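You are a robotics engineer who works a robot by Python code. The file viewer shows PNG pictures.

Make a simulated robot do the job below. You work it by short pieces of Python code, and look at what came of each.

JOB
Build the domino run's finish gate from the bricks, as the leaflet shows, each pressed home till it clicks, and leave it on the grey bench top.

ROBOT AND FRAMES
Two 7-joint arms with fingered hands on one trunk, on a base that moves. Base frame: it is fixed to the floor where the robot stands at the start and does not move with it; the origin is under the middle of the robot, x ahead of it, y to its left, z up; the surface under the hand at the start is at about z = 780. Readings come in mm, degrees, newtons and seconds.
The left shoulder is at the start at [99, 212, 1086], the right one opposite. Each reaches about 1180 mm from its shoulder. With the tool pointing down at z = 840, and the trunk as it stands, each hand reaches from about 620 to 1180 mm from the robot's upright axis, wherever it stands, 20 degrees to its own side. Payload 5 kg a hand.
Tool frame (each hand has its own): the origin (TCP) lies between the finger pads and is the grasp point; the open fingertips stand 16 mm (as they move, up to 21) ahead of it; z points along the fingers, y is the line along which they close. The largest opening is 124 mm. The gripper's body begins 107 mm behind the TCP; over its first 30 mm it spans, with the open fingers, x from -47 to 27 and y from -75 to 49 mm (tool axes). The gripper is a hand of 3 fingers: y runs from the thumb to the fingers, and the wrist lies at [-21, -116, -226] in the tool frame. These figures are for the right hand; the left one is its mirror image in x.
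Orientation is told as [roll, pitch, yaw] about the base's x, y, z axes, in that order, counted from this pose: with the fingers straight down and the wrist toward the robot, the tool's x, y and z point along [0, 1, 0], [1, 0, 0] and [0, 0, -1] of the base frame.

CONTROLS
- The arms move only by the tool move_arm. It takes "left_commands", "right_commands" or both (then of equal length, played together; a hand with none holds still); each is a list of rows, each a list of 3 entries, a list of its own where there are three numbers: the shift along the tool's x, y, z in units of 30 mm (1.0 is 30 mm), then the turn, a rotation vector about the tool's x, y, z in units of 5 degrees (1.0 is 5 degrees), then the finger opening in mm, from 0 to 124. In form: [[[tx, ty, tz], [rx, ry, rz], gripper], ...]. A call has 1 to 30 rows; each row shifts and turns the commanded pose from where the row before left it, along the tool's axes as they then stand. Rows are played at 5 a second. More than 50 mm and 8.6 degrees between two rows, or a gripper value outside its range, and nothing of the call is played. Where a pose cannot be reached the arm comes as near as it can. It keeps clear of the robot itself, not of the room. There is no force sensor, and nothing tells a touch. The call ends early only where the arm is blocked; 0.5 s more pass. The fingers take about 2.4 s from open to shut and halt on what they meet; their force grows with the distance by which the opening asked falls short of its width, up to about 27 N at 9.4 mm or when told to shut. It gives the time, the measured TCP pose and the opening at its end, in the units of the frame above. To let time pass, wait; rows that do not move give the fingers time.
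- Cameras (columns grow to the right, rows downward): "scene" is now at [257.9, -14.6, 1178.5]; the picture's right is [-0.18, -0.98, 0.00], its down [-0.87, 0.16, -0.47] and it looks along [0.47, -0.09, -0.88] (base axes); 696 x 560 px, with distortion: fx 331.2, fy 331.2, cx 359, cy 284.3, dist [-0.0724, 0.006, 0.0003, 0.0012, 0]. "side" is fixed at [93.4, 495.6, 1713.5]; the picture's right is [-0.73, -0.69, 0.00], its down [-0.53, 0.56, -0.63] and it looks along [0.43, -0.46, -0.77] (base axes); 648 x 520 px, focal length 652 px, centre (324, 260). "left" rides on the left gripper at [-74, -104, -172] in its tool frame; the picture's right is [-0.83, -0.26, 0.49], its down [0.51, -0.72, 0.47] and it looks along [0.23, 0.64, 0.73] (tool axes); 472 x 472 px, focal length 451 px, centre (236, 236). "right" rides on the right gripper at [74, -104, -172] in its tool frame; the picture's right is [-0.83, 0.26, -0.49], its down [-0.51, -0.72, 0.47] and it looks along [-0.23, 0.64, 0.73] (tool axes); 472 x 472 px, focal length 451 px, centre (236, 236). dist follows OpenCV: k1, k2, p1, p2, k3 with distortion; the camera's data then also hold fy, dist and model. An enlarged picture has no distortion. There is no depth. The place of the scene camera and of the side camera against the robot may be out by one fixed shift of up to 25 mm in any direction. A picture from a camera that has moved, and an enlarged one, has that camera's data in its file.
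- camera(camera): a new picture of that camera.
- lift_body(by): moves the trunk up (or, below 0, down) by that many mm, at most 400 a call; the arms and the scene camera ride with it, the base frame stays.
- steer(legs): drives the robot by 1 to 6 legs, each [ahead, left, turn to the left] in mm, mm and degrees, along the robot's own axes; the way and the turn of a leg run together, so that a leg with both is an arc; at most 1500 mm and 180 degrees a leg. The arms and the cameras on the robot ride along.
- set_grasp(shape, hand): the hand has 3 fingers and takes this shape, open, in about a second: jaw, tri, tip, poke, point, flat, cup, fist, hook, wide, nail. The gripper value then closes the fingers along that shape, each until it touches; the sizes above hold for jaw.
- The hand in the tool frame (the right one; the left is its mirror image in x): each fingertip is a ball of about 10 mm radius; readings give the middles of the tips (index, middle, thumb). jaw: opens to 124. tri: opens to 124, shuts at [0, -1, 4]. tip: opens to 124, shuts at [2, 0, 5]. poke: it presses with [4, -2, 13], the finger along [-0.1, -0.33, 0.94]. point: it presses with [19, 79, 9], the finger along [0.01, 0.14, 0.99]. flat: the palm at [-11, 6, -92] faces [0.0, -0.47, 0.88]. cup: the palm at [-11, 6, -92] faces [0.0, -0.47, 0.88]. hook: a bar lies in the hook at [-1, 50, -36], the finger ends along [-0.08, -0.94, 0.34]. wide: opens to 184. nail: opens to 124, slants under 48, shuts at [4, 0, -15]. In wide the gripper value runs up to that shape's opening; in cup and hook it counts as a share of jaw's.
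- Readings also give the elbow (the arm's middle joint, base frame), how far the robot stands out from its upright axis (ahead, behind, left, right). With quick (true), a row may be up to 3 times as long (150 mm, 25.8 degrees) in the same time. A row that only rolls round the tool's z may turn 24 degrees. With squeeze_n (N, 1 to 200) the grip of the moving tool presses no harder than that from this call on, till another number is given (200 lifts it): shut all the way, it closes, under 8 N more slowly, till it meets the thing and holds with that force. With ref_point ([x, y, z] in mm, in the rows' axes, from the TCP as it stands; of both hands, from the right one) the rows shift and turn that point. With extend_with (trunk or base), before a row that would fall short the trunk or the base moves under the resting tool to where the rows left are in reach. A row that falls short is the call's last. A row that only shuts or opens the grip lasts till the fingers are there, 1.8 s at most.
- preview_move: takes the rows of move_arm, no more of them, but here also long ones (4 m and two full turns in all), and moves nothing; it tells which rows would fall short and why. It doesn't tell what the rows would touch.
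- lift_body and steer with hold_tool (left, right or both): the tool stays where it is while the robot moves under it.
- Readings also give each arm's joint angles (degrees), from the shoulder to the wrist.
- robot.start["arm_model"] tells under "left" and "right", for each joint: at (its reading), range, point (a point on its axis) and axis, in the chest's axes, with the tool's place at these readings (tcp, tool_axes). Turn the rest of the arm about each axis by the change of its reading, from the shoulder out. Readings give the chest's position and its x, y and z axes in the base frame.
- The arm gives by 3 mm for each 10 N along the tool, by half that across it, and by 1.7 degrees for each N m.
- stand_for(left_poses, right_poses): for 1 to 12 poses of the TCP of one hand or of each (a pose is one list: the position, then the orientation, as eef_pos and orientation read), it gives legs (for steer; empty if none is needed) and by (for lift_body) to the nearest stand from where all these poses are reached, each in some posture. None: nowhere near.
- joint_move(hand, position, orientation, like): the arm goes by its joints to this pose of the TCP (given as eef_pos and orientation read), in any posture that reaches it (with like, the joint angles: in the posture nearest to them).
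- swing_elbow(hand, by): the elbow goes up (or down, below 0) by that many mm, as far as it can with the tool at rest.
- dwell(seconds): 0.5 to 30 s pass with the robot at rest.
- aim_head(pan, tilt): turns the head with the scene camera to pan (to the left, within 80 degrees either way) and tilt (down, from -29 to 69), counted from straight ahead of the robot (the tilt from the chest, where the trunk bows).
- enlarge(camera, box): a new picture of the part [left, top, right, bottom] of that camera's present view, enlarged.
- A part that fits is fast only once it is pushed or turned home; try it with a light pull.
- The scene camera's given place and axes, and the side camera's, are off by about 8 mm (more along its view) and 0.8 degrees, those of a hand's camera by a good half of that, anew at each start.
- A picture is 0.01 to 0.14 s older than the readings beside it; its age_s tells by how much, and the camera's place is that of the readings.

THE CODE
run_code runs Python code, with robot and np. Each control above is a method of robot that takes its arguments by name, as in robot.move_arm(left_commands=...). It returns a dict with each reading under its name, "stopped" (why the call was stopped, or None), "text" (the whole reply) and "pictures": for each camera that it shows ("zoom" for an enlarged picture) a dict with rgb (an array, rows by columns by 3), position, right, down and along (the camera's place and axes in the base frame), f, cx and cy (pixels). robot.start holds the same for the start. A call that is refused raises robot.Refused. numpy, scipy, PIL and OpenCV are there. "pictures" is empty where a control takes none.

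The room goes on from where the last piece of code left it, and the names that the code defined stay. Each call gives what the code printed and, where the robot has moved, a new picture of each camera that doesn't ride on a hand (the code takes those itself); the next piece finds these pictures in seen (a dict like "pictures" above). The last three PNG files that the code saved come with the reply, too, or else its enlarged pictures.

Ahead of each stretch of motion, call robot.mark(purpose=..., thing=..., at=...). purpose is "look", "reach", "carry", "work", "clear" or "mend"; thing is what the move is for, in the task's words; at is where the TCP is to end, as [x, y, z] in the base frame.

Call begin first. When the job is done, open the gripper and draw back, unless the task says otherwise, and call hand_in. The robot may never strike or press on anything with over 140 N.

Request:
begin()

```text
The code runs in /workdir/runs/start0.
time_s: 0.0
left_eef_pos: [723.4, 397.4, 1066.7]
left_orientation: [0.0, 0.1, 0.0]
left_width: 123.8
left_shape: jaw
left_fingertips: [[-8.7, 71.4, 3.8], [16.7, 70.9, 5.6], [0.5, -70.8, 2.8]]
left_joint angles: [91.8, 45.8, -9.1, 110.2, 52.7, -115.0, 22.7]
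left_elbow: [402.9, 550.9, 923.7]
right_eef_pos: [602.6, -277.5, 1036.3]
right_orientation: [0.0, 0.0, -0.1]
right_width: 123.6
right_shape: jaw
right_fingertips: [[9.3, 70.8, 3.8], [-16.0, 72.2, 4.7], [0.5, -71.5, 1.8]]
right_joint angles: [98.3, 60.5, -28.8, 132.9, -110.3, 107.3, -126.7]
right_elbow: [332.6, -621.4, 997.3]
trunk travel left (down, up): [-275.0, 288.0]
robot x, y, heading: [-0.4, -1.9, 0.4]
stands out: [819.0, 297.0, 644.0, 714.0]
chest position: [82.4, 0.8, 1097.0]
chest axes: [[0.8074, 0.0, -0.59], [0.0, 1.0, 0.0], [0.59, 0.0, 0.8074]]
head pan, tilt: [-10.4, 61.8]
at 0 s; pictures: scene, side
```

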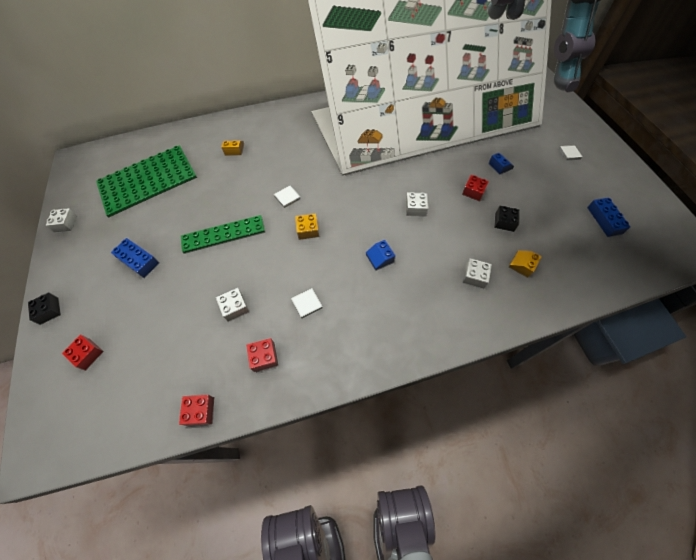

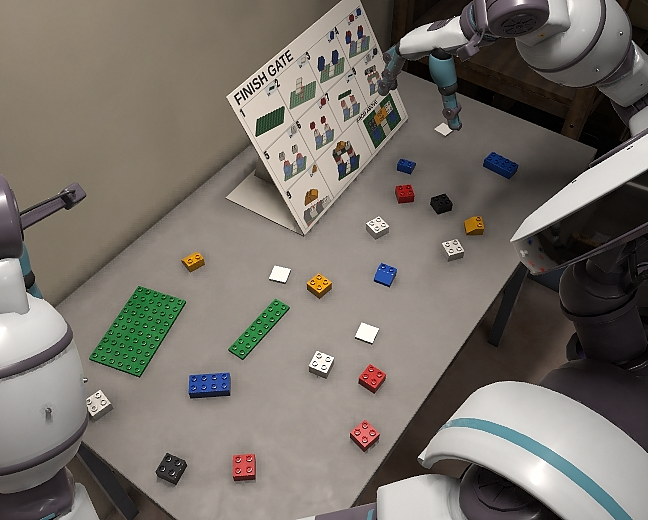

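```python
import numpy as np, cv2
from PIL import Image
print(robot.start.keys())
print(robot.start['arm_model'])
for k,v in robot.start['pictures'].items():
    print(k,{a:b for a,b in v.items() if a!='rgb'})
r=robot.enlarge(camera='side',box=[220,0,420,240])
print(r['text'])
print({a:b for a,b in r['pictures']['zoom'].items() if a!='rgb'}, r['pictures']['zoom']['rgb'].shape)
r=robot.enlarge(camera='scene',box=[300,0,560,180])
print(r['text'])
```

```text
dict_keys(['stopped', 'text', 'time_s', 'left_eef_pos', 'left_orientation', 'left_width', 'left_shape', 'left_fingertips', 'left_joint angles', 'left_elbow', 'right_eef_pos', 'right_orientation', 'right_width', 'right_shape', 'right_fingertips', 'right_joint angles', 'right_elbow', 'trunk travel left (down, up)', 'robot x, y, heading', 'stands out', 'chest position', 'chest axes', 'head pan, tilt', 'pictures', 'arm_model'])
{'left': {'at': [91.75, 45.76, -9.05, 110.16, 52.71, -115.05, 22.73], 'range': [[-66.0, 170.0], [-23.0, 147.0], [-147.0, 147.0], [2.0, 144.0], [-164.0, 164.0], [-115.0, 115.0], [-172.0, 172.0]], 'point': [[20.0, 127.9, 0.0], [20.0, 211.7, 0.0], [120.1, 314.5, 3.1], [356.6, 550.5, 45.8], [358.1, 523.8, 189.1], [309.1, 418.8, 466.1], [361.8, 418.8, 450.2]], 'axis': [[0.0, -1.0, 0.0], [-0.0306, 0.0, 0.9995], [-0.6974, -0.7164, -0.0214], [0.712, -0.689, -0.1356], [0.163, 0.35, -0.9225], [-0.112, -0.9224, -0.3697], [-0.9571, 0.0, 0.2899]], 'slides': [False, False, False, False, False, False, False], 'tcp': [535.6, 397.4, 352.3], 'tool_axes': [[0.0, 1.0, -0.0002], [0.8075, 0.0001, 0.5899], [0.5899, -0.0001, -0.8075]]}, 'right': {'at': [98.31, 60.53, -28.78, 132.86, -110.31, 107.32, -126.66], 'range': [[-66.0, 170.0], [-23.0, 147.0], [-147.0, 147.0], [2.0, 144.0], [-164.0, 164.0], [-115.0, 115.0], [-172.0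, 172.0]], 'point': [[20.0, -128.0, 0.0], [20.0, -211.7, 0.0], [89.9, -336.7, 10.2], [263.3, -619.7, 67.3], [266.2, -528.6, 181.1], [230.1, -298.7, 370.9], [282.8, -298.7, 354.9]], 'axis': [[0.0, -1.0, 0.0], [0.1445, 0.0, -0.9895], [0.4869, -0.8706, 0.0711], [-0.8246, -0.4313, 0.3662], [-0.12, 0.7658, 0.6318], [-0.2322, 0.5971, -0.7678], [0.9572, 0.0, -0.2895]], 'slides': [False, False, False, False, False, False, False], 'tcp': [456.7, -277.3, 257.2], 'tool_axes': [[0.0, 1.0, 0.0], [0.8073, 0.0, 0.5902], [0.5902, 0.0, -0.8073]]}}
scene {'position': array([ 257.9,  -14.6, 1178.5]), 'right': array([-0.1798, -0.9837,  0.    ]), 'down': array([-0.8669,  0.1584, -0.4727]), 'along': array([ 0.465 , -0.085 , -0.8812]), 'f': 331.2, 'cx': 359.0, 'cy': 284.3, 'fy': 331.2, 'dist': array([-0.0724,  0.006 ,  0.0003,  0.0012,  0.    ]), 'model': 'radial', 'age_s': 0.037}
right {'position': array([ 500.2, -203. , 1207.8]), 'right': array([ 0.2614, -0.8292,  0.494 ]), 'down': array([-0.7221, -0.5076, -0.47  ]), 'along': array([ 0.6405, -0.2339, -0.7315]), 'f': 450.6, 'cx': 236.0, 'cy': 236.0, 'age_s': 0.031}
left {'position': array([ 620. ,  322.6, 1237.9]), 'right': array([-0.2618, -0.8305, -0.4915]), 'down': array([-0.7213,  0.5067, -0.4721]), 'along': array([ 0.6412,  0.231 , -0.7318]), 'f': 450.6, 'cx': 236.0, 'cy': 236.0, 'age_s': 0.047}
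side {'position': array([  93.4,  495.6, 1713.5]), 'right': array([-0.7278, -0.6858,  0.    ]), 'down': array([-0.5301,  0.5626, -0.6344]), 'along': array([ 0.435 , -0.4617, -0.773 ]), 'f': 651.8, 'cx': 324.0, 'cy': 260.0, 'age_s': 0.083}
2.17 times; it has an f, cx and cy of its own
{'position': array([  93.4,  495.6, 1713.5]), 'right': array([-0.7278, -0.6858,  0.    ]), 'down': array([-0.5301,  0.5626, -0.6344]), 'along': array([ 0.435 , -0.4617, -0.773 ]), 'f': 1412.3, 'cx': 332.7, 'cy': 563.3, 'age_s': 0.083} (520, 648, 3)
2.47 times; it has an f, cx and cy of its own
at 0 s; pictures: 002_zoom.png, 003_zoom.png
```

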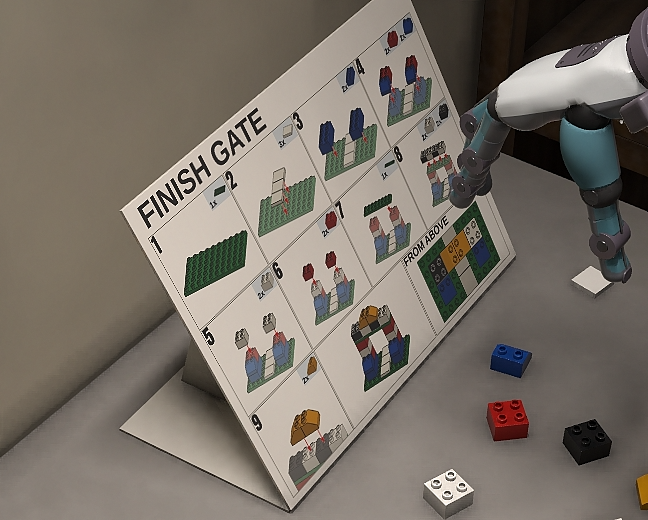

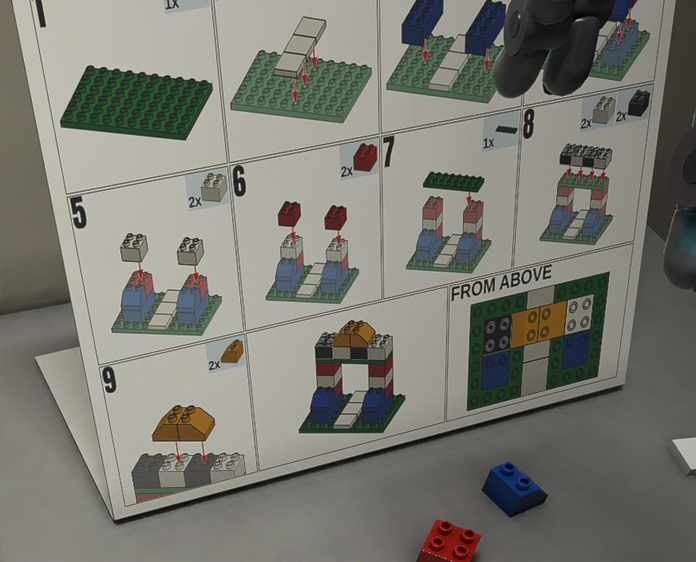

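```python
def save(p,name,scale=1):
    im=Image.fromarray(p['rgb'] if isinstance(p,dict) else p)
    if scale!=1: im=im.resize((int(im.width*scale),int(im.height*scale)),Image.LANCZOS)
    im.save(name)
def cam(c): return robot.camera(camera=c)['pictures'][c]
def zoom(c,box): return robot.enlarge(camera=c,box=[int(b) for b in box])['pictures']['zoom']
save(cam('right'),'r.png',2); save(cam('left'),'l.png',2)
```

```text
at 0 s; pictures: r.png, l.png
```

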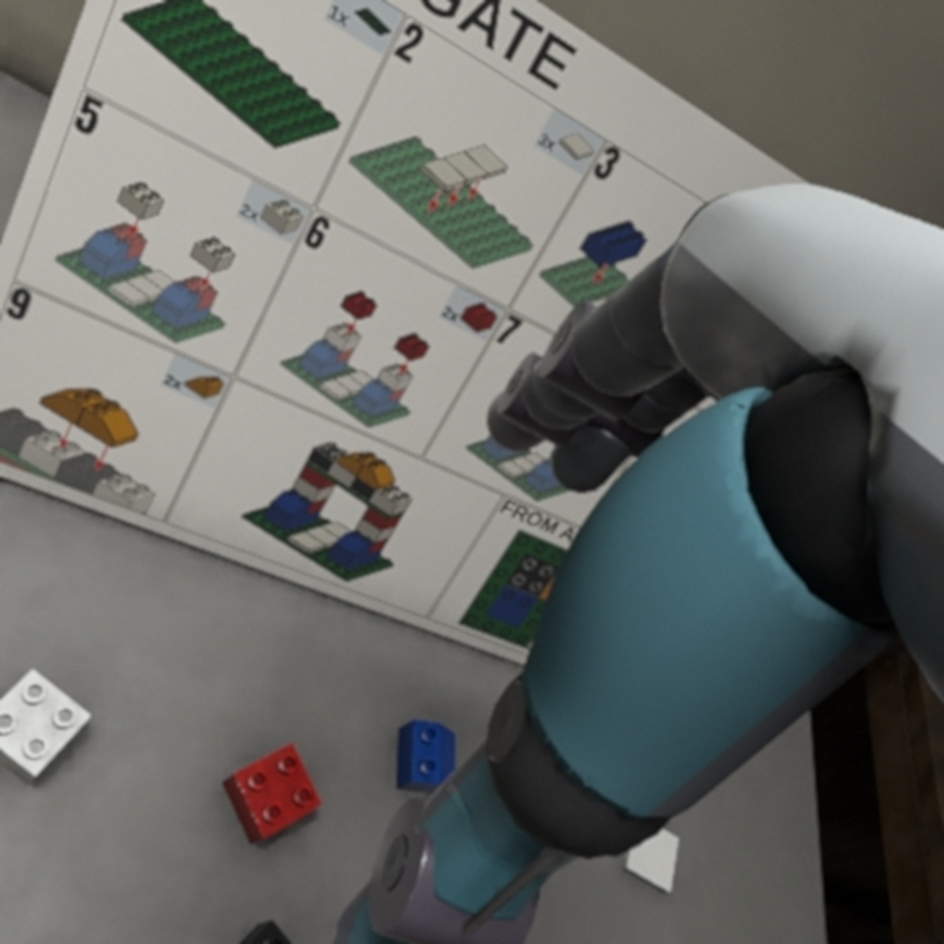

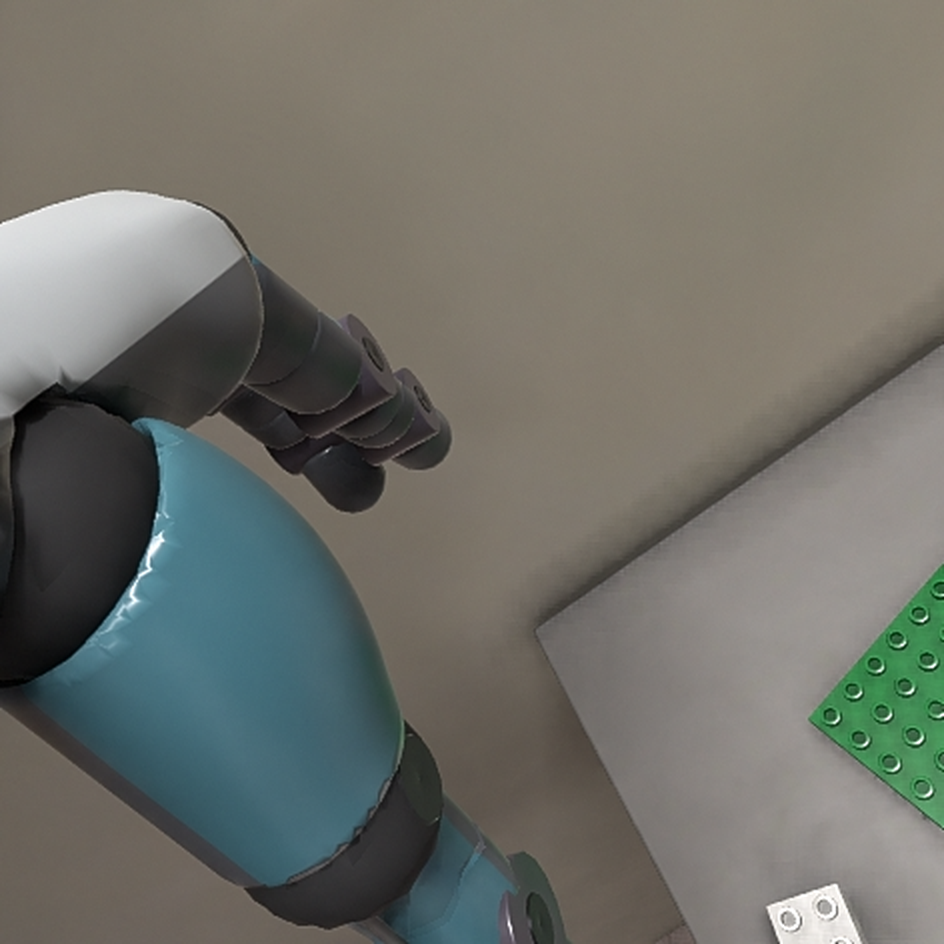

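```python
save(zoom('scene',[465,70,545,140]),'a.png',1.3)
save(zoom('scene',[395,80,475,150]),'b.png',1.3)
save(zoom('scene',[330,100,410,170]),'c.png',1.3)
```

```text
at 0 s; pictures: a.png, b.png, c.png
```

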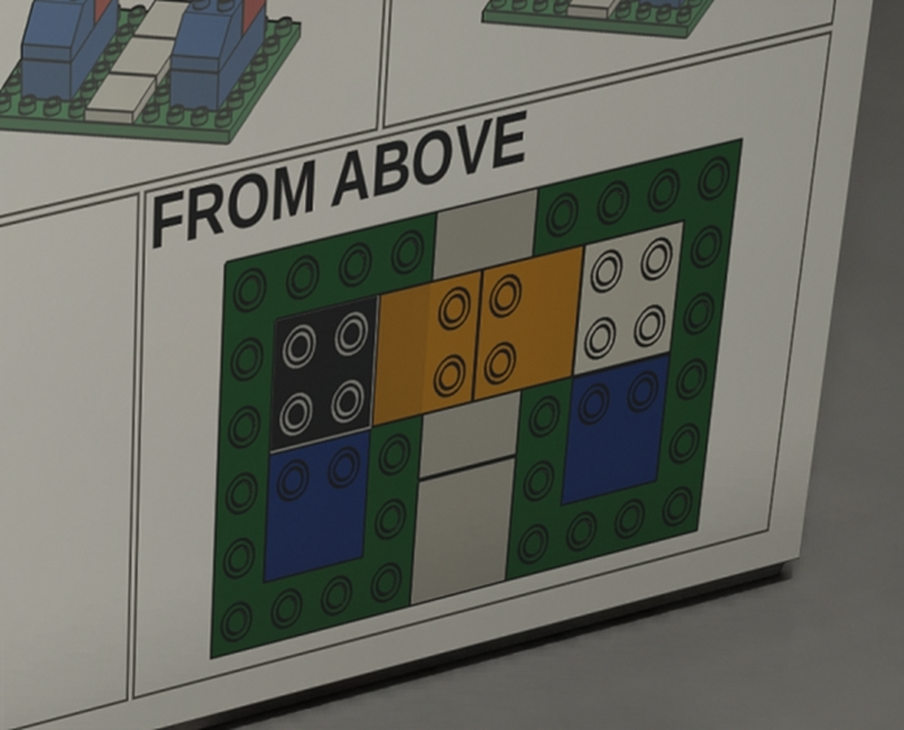

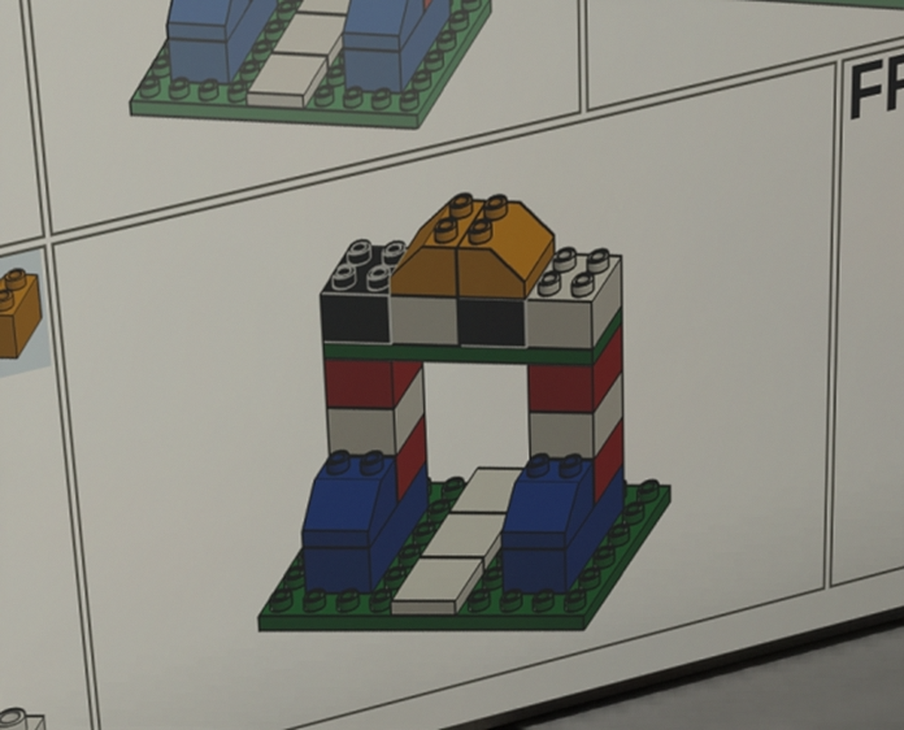

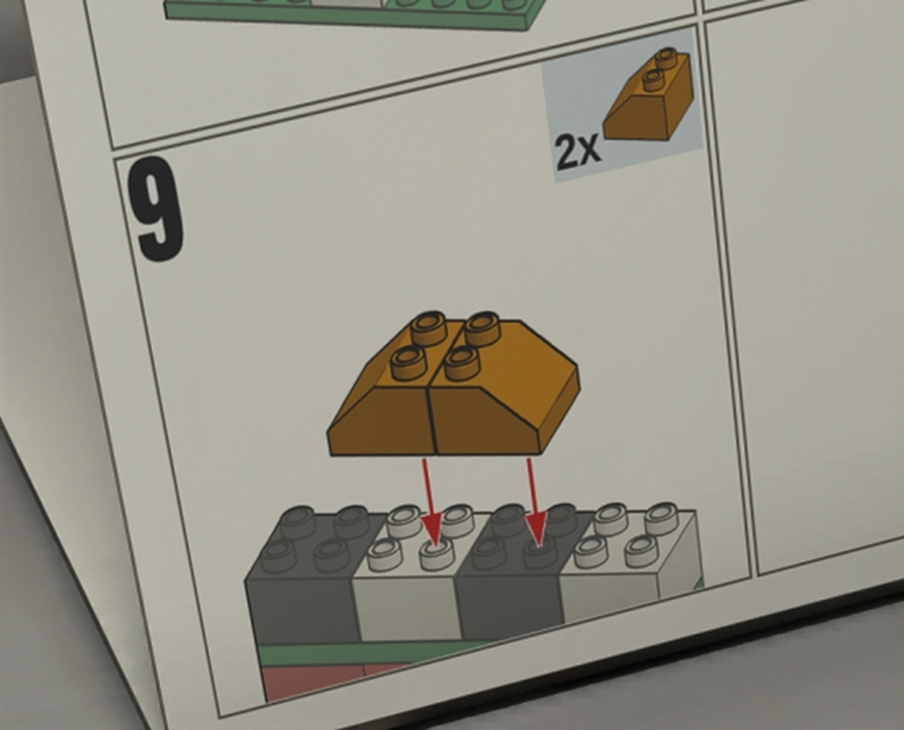

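```python
def rect(p,src,size):
    pass
save(zoom('side',[275,40,360,120]),'a.png',1.5)
save(zoom('side',[325,0,400,75]),'b.png',1.5)
save(zoom('scene',[385,0,545,85]),'c.png',1.5)
```

```text
at 0 s; pictures: a.png, b.png, c.png
```

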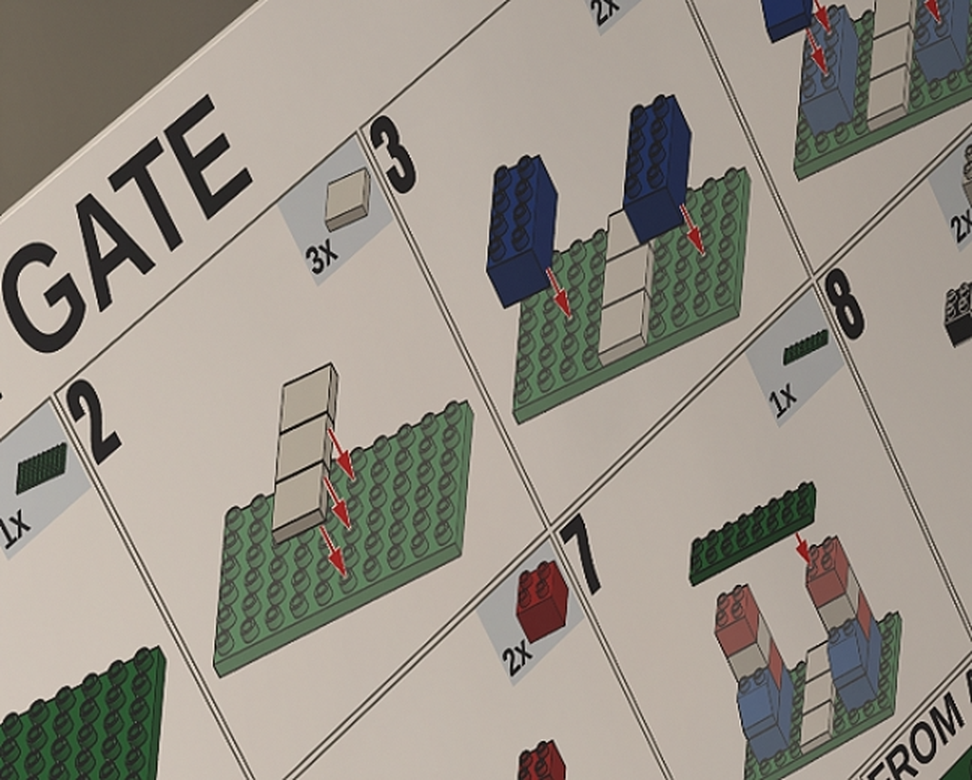

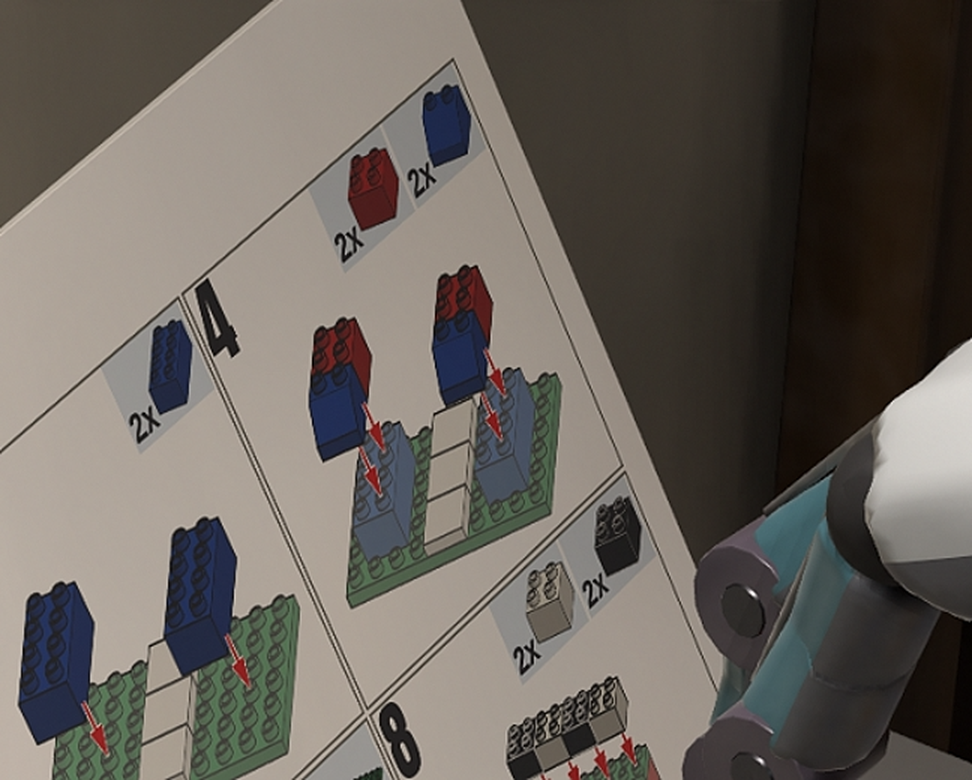

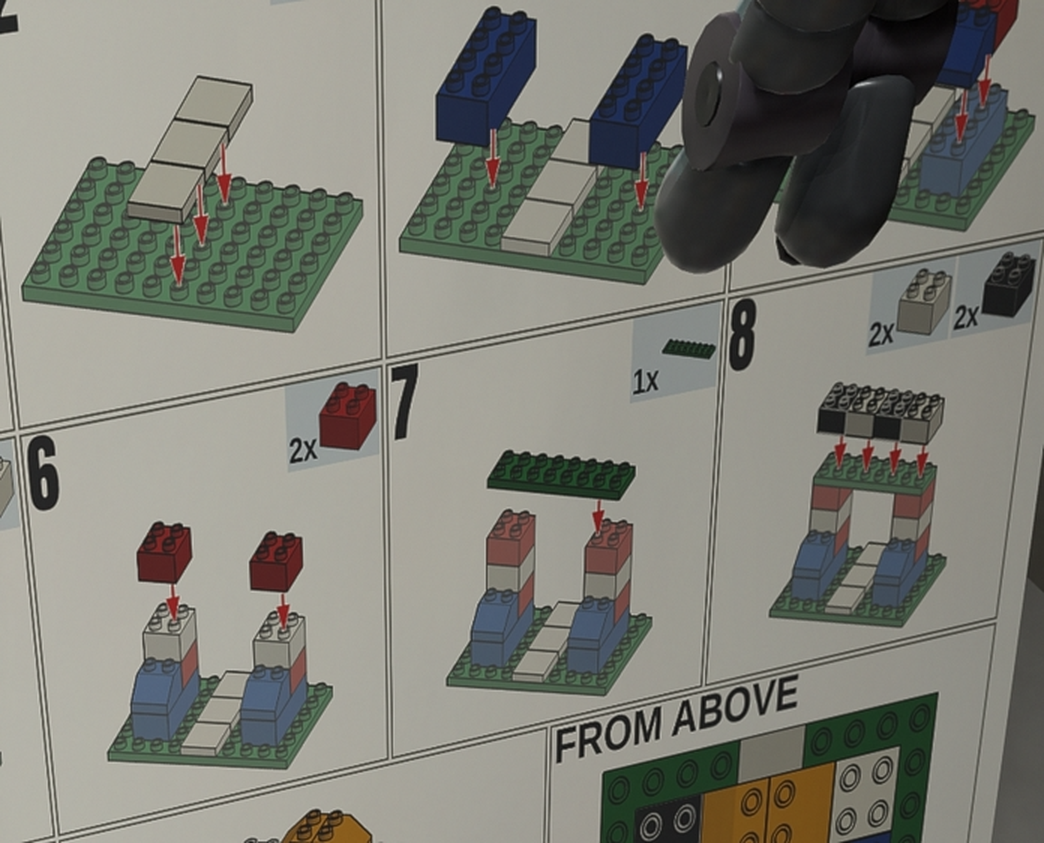

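```python
save(zoom('scene',[20,120,280,330]),'a.png',1.5)
save(zoom('scene',[420,120,640,300]),'b.png',1.5)
save(zoom('scene',[170,180,430,440]),'c.png',1.5)
```

```text
at 0 s; pictures: a.png, b.png, c.png
```

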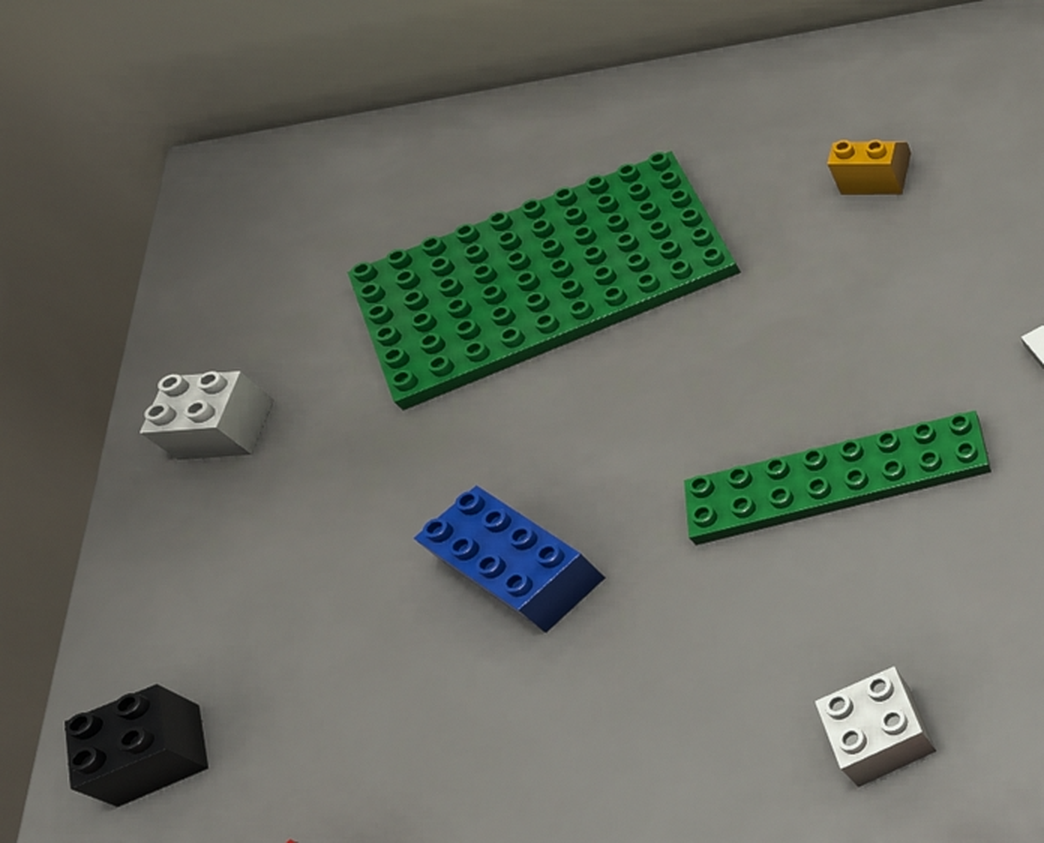

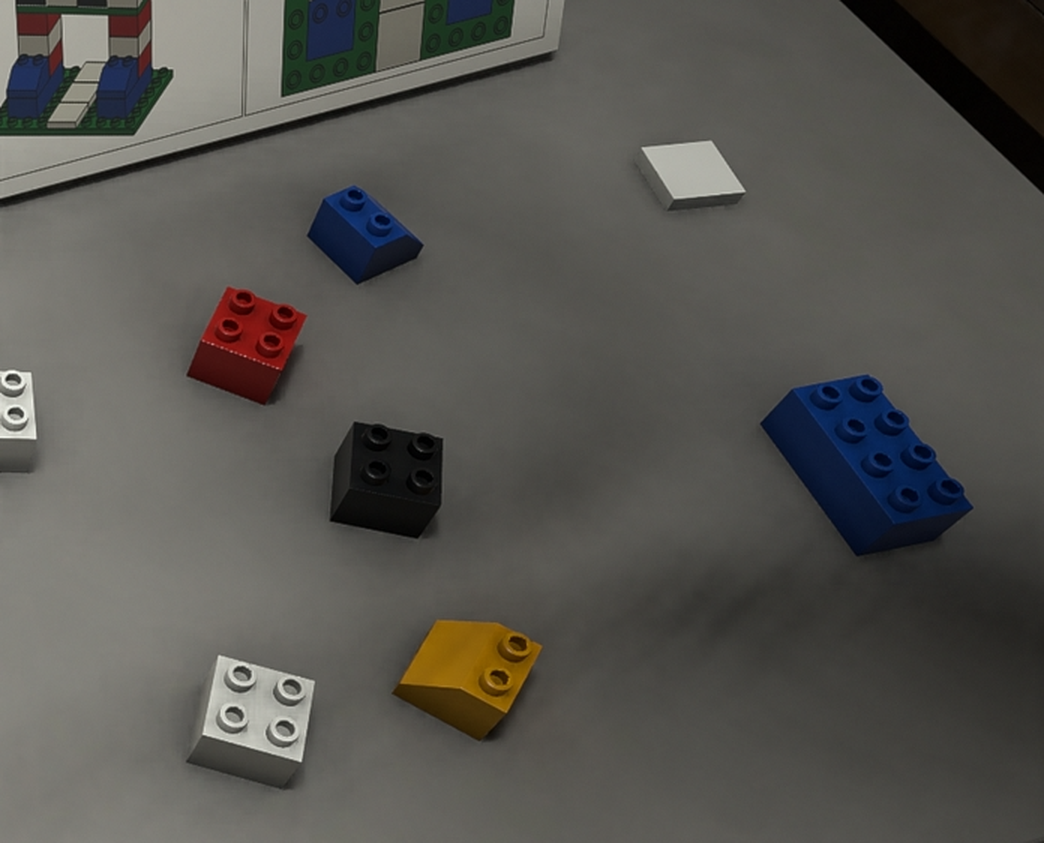

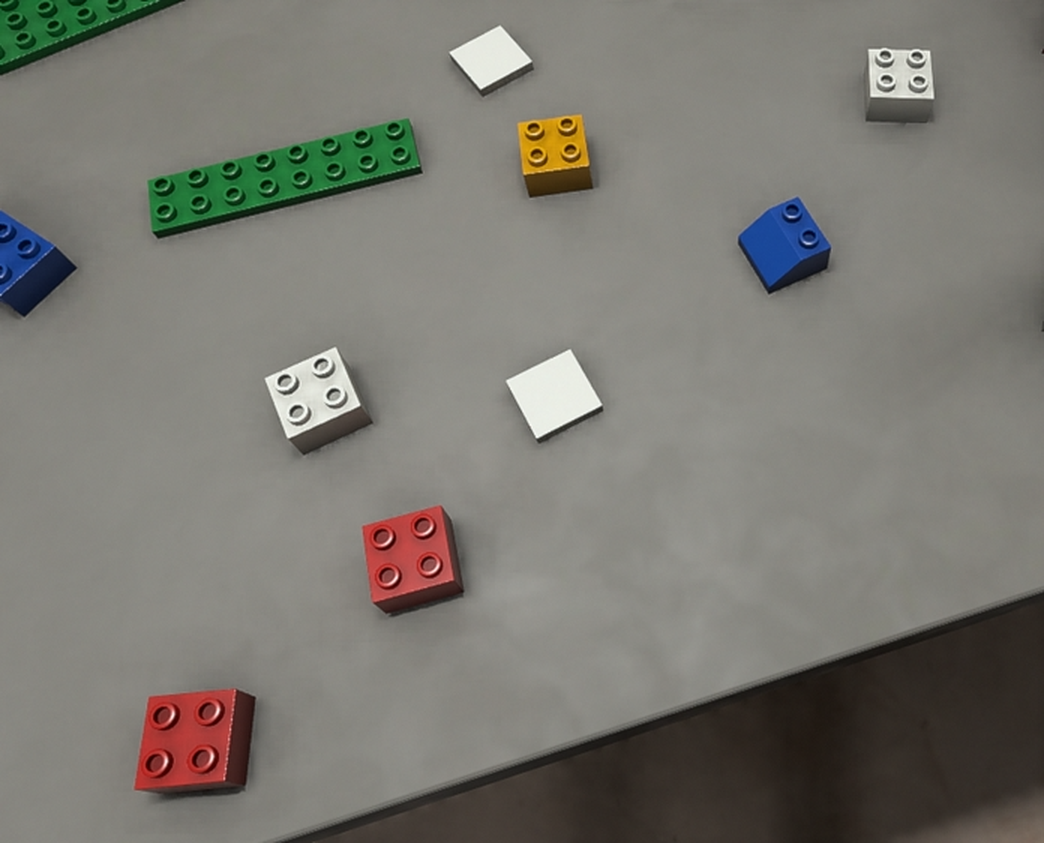

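```python
from scipy.spatial.transform import Rotation as Rot
from scipy.optimize import least_squares
from scipy import ndimage as ndi
import pickle, time
np.set_printoptions(precision=2,suppress=True,linewidth=160)
def camR(p):
    R=np.array([p['right'],p['down'],p['along']],float).T
    u,s,vt=np.linalg.svd(R); return u@vt
def proj0(p,X,R=None,t=None):
    if R is None: R=camR(p); t=np.array(p['position'],float)
    Y=(np.atleast_2d(X)-t)@R
    x=Y[:,0]/Y[:,2]; y=Y[:,1]/Y[:,2]
    if 'dist' in p and p['dist'] is not None:
        k1,k2,p1,p2,k3=p['dist']; r2=x*x+y*y; g=1+k1*r2+k2*r2*r2+k3*r2**3
        x,y=x*g+2*p1*x*y+p2*(r2+2*x*x), y*g+p1*(r2+2*y*y)+2*p2*x*y
    return np.c_[p['f']*x+p['cx'],p.get('fy',p['f'])*y+p['cy']]
def ray0(p,uv,R=None,t=None):
    if R is None: R=camR(p); t=np.array(p['position'],float)
    uv=np.atleast_2d(uv).astype(float)
    K=np.array([[p['f'],0,p['cx']],[0,p.get('fy',p['f']),p['cy']],[0,0,1]])
    d=np.array(p['dist'],float) if 'dist' in p else np.zeros(5)
    n=cv2.undistortPoints(uv.reshape(-1,1,2),K,d).reshape(-1,2)
    return t,np.c_[n,np.ones(len(n))]@R.T
def onz0(p,uv,z,R=None,t=None):
    t,d=ray0(p,uv,R,t); return t+d*((z-t[2])/d[:,2])[:,None]
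S0=robot.start['pictures']['scene']; D0=robot.start['pictures']['side']
rough={'base':((147,180),(138,330)),'lintel':((222,233),(260,329)),'t1':((287,196),(280,274)),'t2':((306,302),(367,333)),'t3':((571,152),(443,129)),
'B1':((134,256),(210,384)),'B2':((608,215),(501,163)),'bs1':((380,254),(385,273)),'bs2':((500,162),(406,165)),
'r1':((82,352),(244,466)),'r2':((261,355),(372,377)),'r3':((196,410),(365,434)),'r4':((475,187),(405,192)),
'w1':((60,218),(97,403)),'w2':((232,303),(321,363)),'w3':((417,203),(377,226)),'w4':((478,272),(453,248)),
'k1':((43,307),(171,467)),'k2':((507,217),(441,202)),'os1':((232,147),(193,261)),'os2':((526,262),(474,225)),'o':((307,225),(319,284))}
for k,(a,b) in rough.items():
    z=785 if k in('base','lintel','t1','t2','t3') else 792
    print(k,onz0(S0,a,z)[0],onz0(D0,b,z)[0])
print(onz0(S0,[(97,180),(179,145),(196,176),(108,214)],786))
print(onz0(S0,[(60,148),(0,500),(695,288),(575,92)],780))
print(onz0(S0,[(343,174),(541,126),(311,111)],780))
```

```text
base [729.13 267.   785.  ] [740.04 268.65 785.  ]
lintel [588.08 133.47 785.  ] [591.14 125.58 785.  ]
t1 [642.95  31.52 785.  ] [651.45  19.53 785.  ]
t2 [452.11  20.7  785.  ] [453.83   7.24 785.  ]
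t3 [ 664.18 -478.68  785.  ] [ 681.29 -511.26  785.  ]
B1 [565.99 259.61 792.  ] [569.24 253.56 792.  ]
B2 [ 513.18 -458.04  792.  ] [ 522.91 -497.96  792.  ]
bs1 [503.73 -89.28 792.  ] [ 511.37 -108.06  792.  ]
bs2 [ 650.87 -329.77  792.  ] [ 663.11 -357.44  792.  ]
r1 [429.56 309.23 792.  ] [431.16 306.54 792.  ]
r2 [388.35  81.1  792.  ] [390.86  68.32 792.  ]
r3 [336.69 158.12 792.  ] [335.66 148.79 792.  ]
r4 [ 602.31 -266.07  792.  ] [ 614.76 -293.97  792.  ]
w1 [667.36 399.45 792.  ] [671.45 395.13 792.  ]
w2 [464.43 115.61 792.  ] [467.61 105.53 792.  ]
w3 [ 585.28 -164.96  792.  ] [ 595.94 -185.42  792.  ]
w4 [ 451.43 -214.82  792.  ] [ 457.43 -240.06  792.  ]
k1 [505.35 382.16 792.  ] [507.14 380.17 792.  ]
k2 [ 535.41 -293.06  792.  ] [ 545.52 -320.85  792.  ]
os1 [771.75 118.85 792.  ] [784.54 111.01 792.  ]
os2 [ 454.73 -288.06  792.  ] [ 462.55 -314.66  792.  ]
o [573.1    5.66 792.  ] [580.67  -8.6  792.  ]
[[749.57 359.15 786.  ]
 [807.82 219.01 786.  ]
 [718.5  180.99 786.  ]
 [663.77 321.56 786.  ]]
[[ 870.    467.    780.  ]
 [ 271.42  392.18  780.  ]
 [ 373.76 -536.48  780.  ]
 [ 848.27 -595.99  780.  ]]
[[ 679.89  -64.33  780.  ]
 [ 747.22 -461.87  780.  ]
 [ 864.26  -29.57  780.  ]]
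at 0 s; pictures: none, as the robot has not moved
```

```python
Z0={}
def zbox(p,uv,w):
    H,W=p['rgb'].shape[:2]; h=w*H/W
    l=np.clip(uv[0]-w/2,0,W-w); t=np.clip(uv[1]-h/2,0,H-h)
    return [l,t,l+w,t+h]
for k,(a,b) in rough.items():
    w=130 if k=='base' else 116
    Z0[k,'scene']=zoom('scene',zbox(S0,a,w))
    Z0[k,'side']=zoom('side',zbox(D0,b,125 if k=='base' else 108))
print({a:b for a,b in Z0['w2','scene'].items() if a!='rgb'})
save(Z0['base','scene'],'a.png',1.5); save(Z0['bs1','scene'],'b.png',1.5); save(Z0['base','side'],'c.png',1.5)
```

```text
{'position': array([ 257.9,  -14.6, 1178.5]), 'right': array([-0.18, -0.98,  0.  ]), 'down': array([-0.87,  0.16, -0.47]), 'along': array([ 0.47, -0.09, -0.88]), 'f': 1904.2, 'cx': 1094.0, 'cy': 173.3, 'age_s': 0.037}
at 0 s; pictures: a.png, b.png, c.png
```

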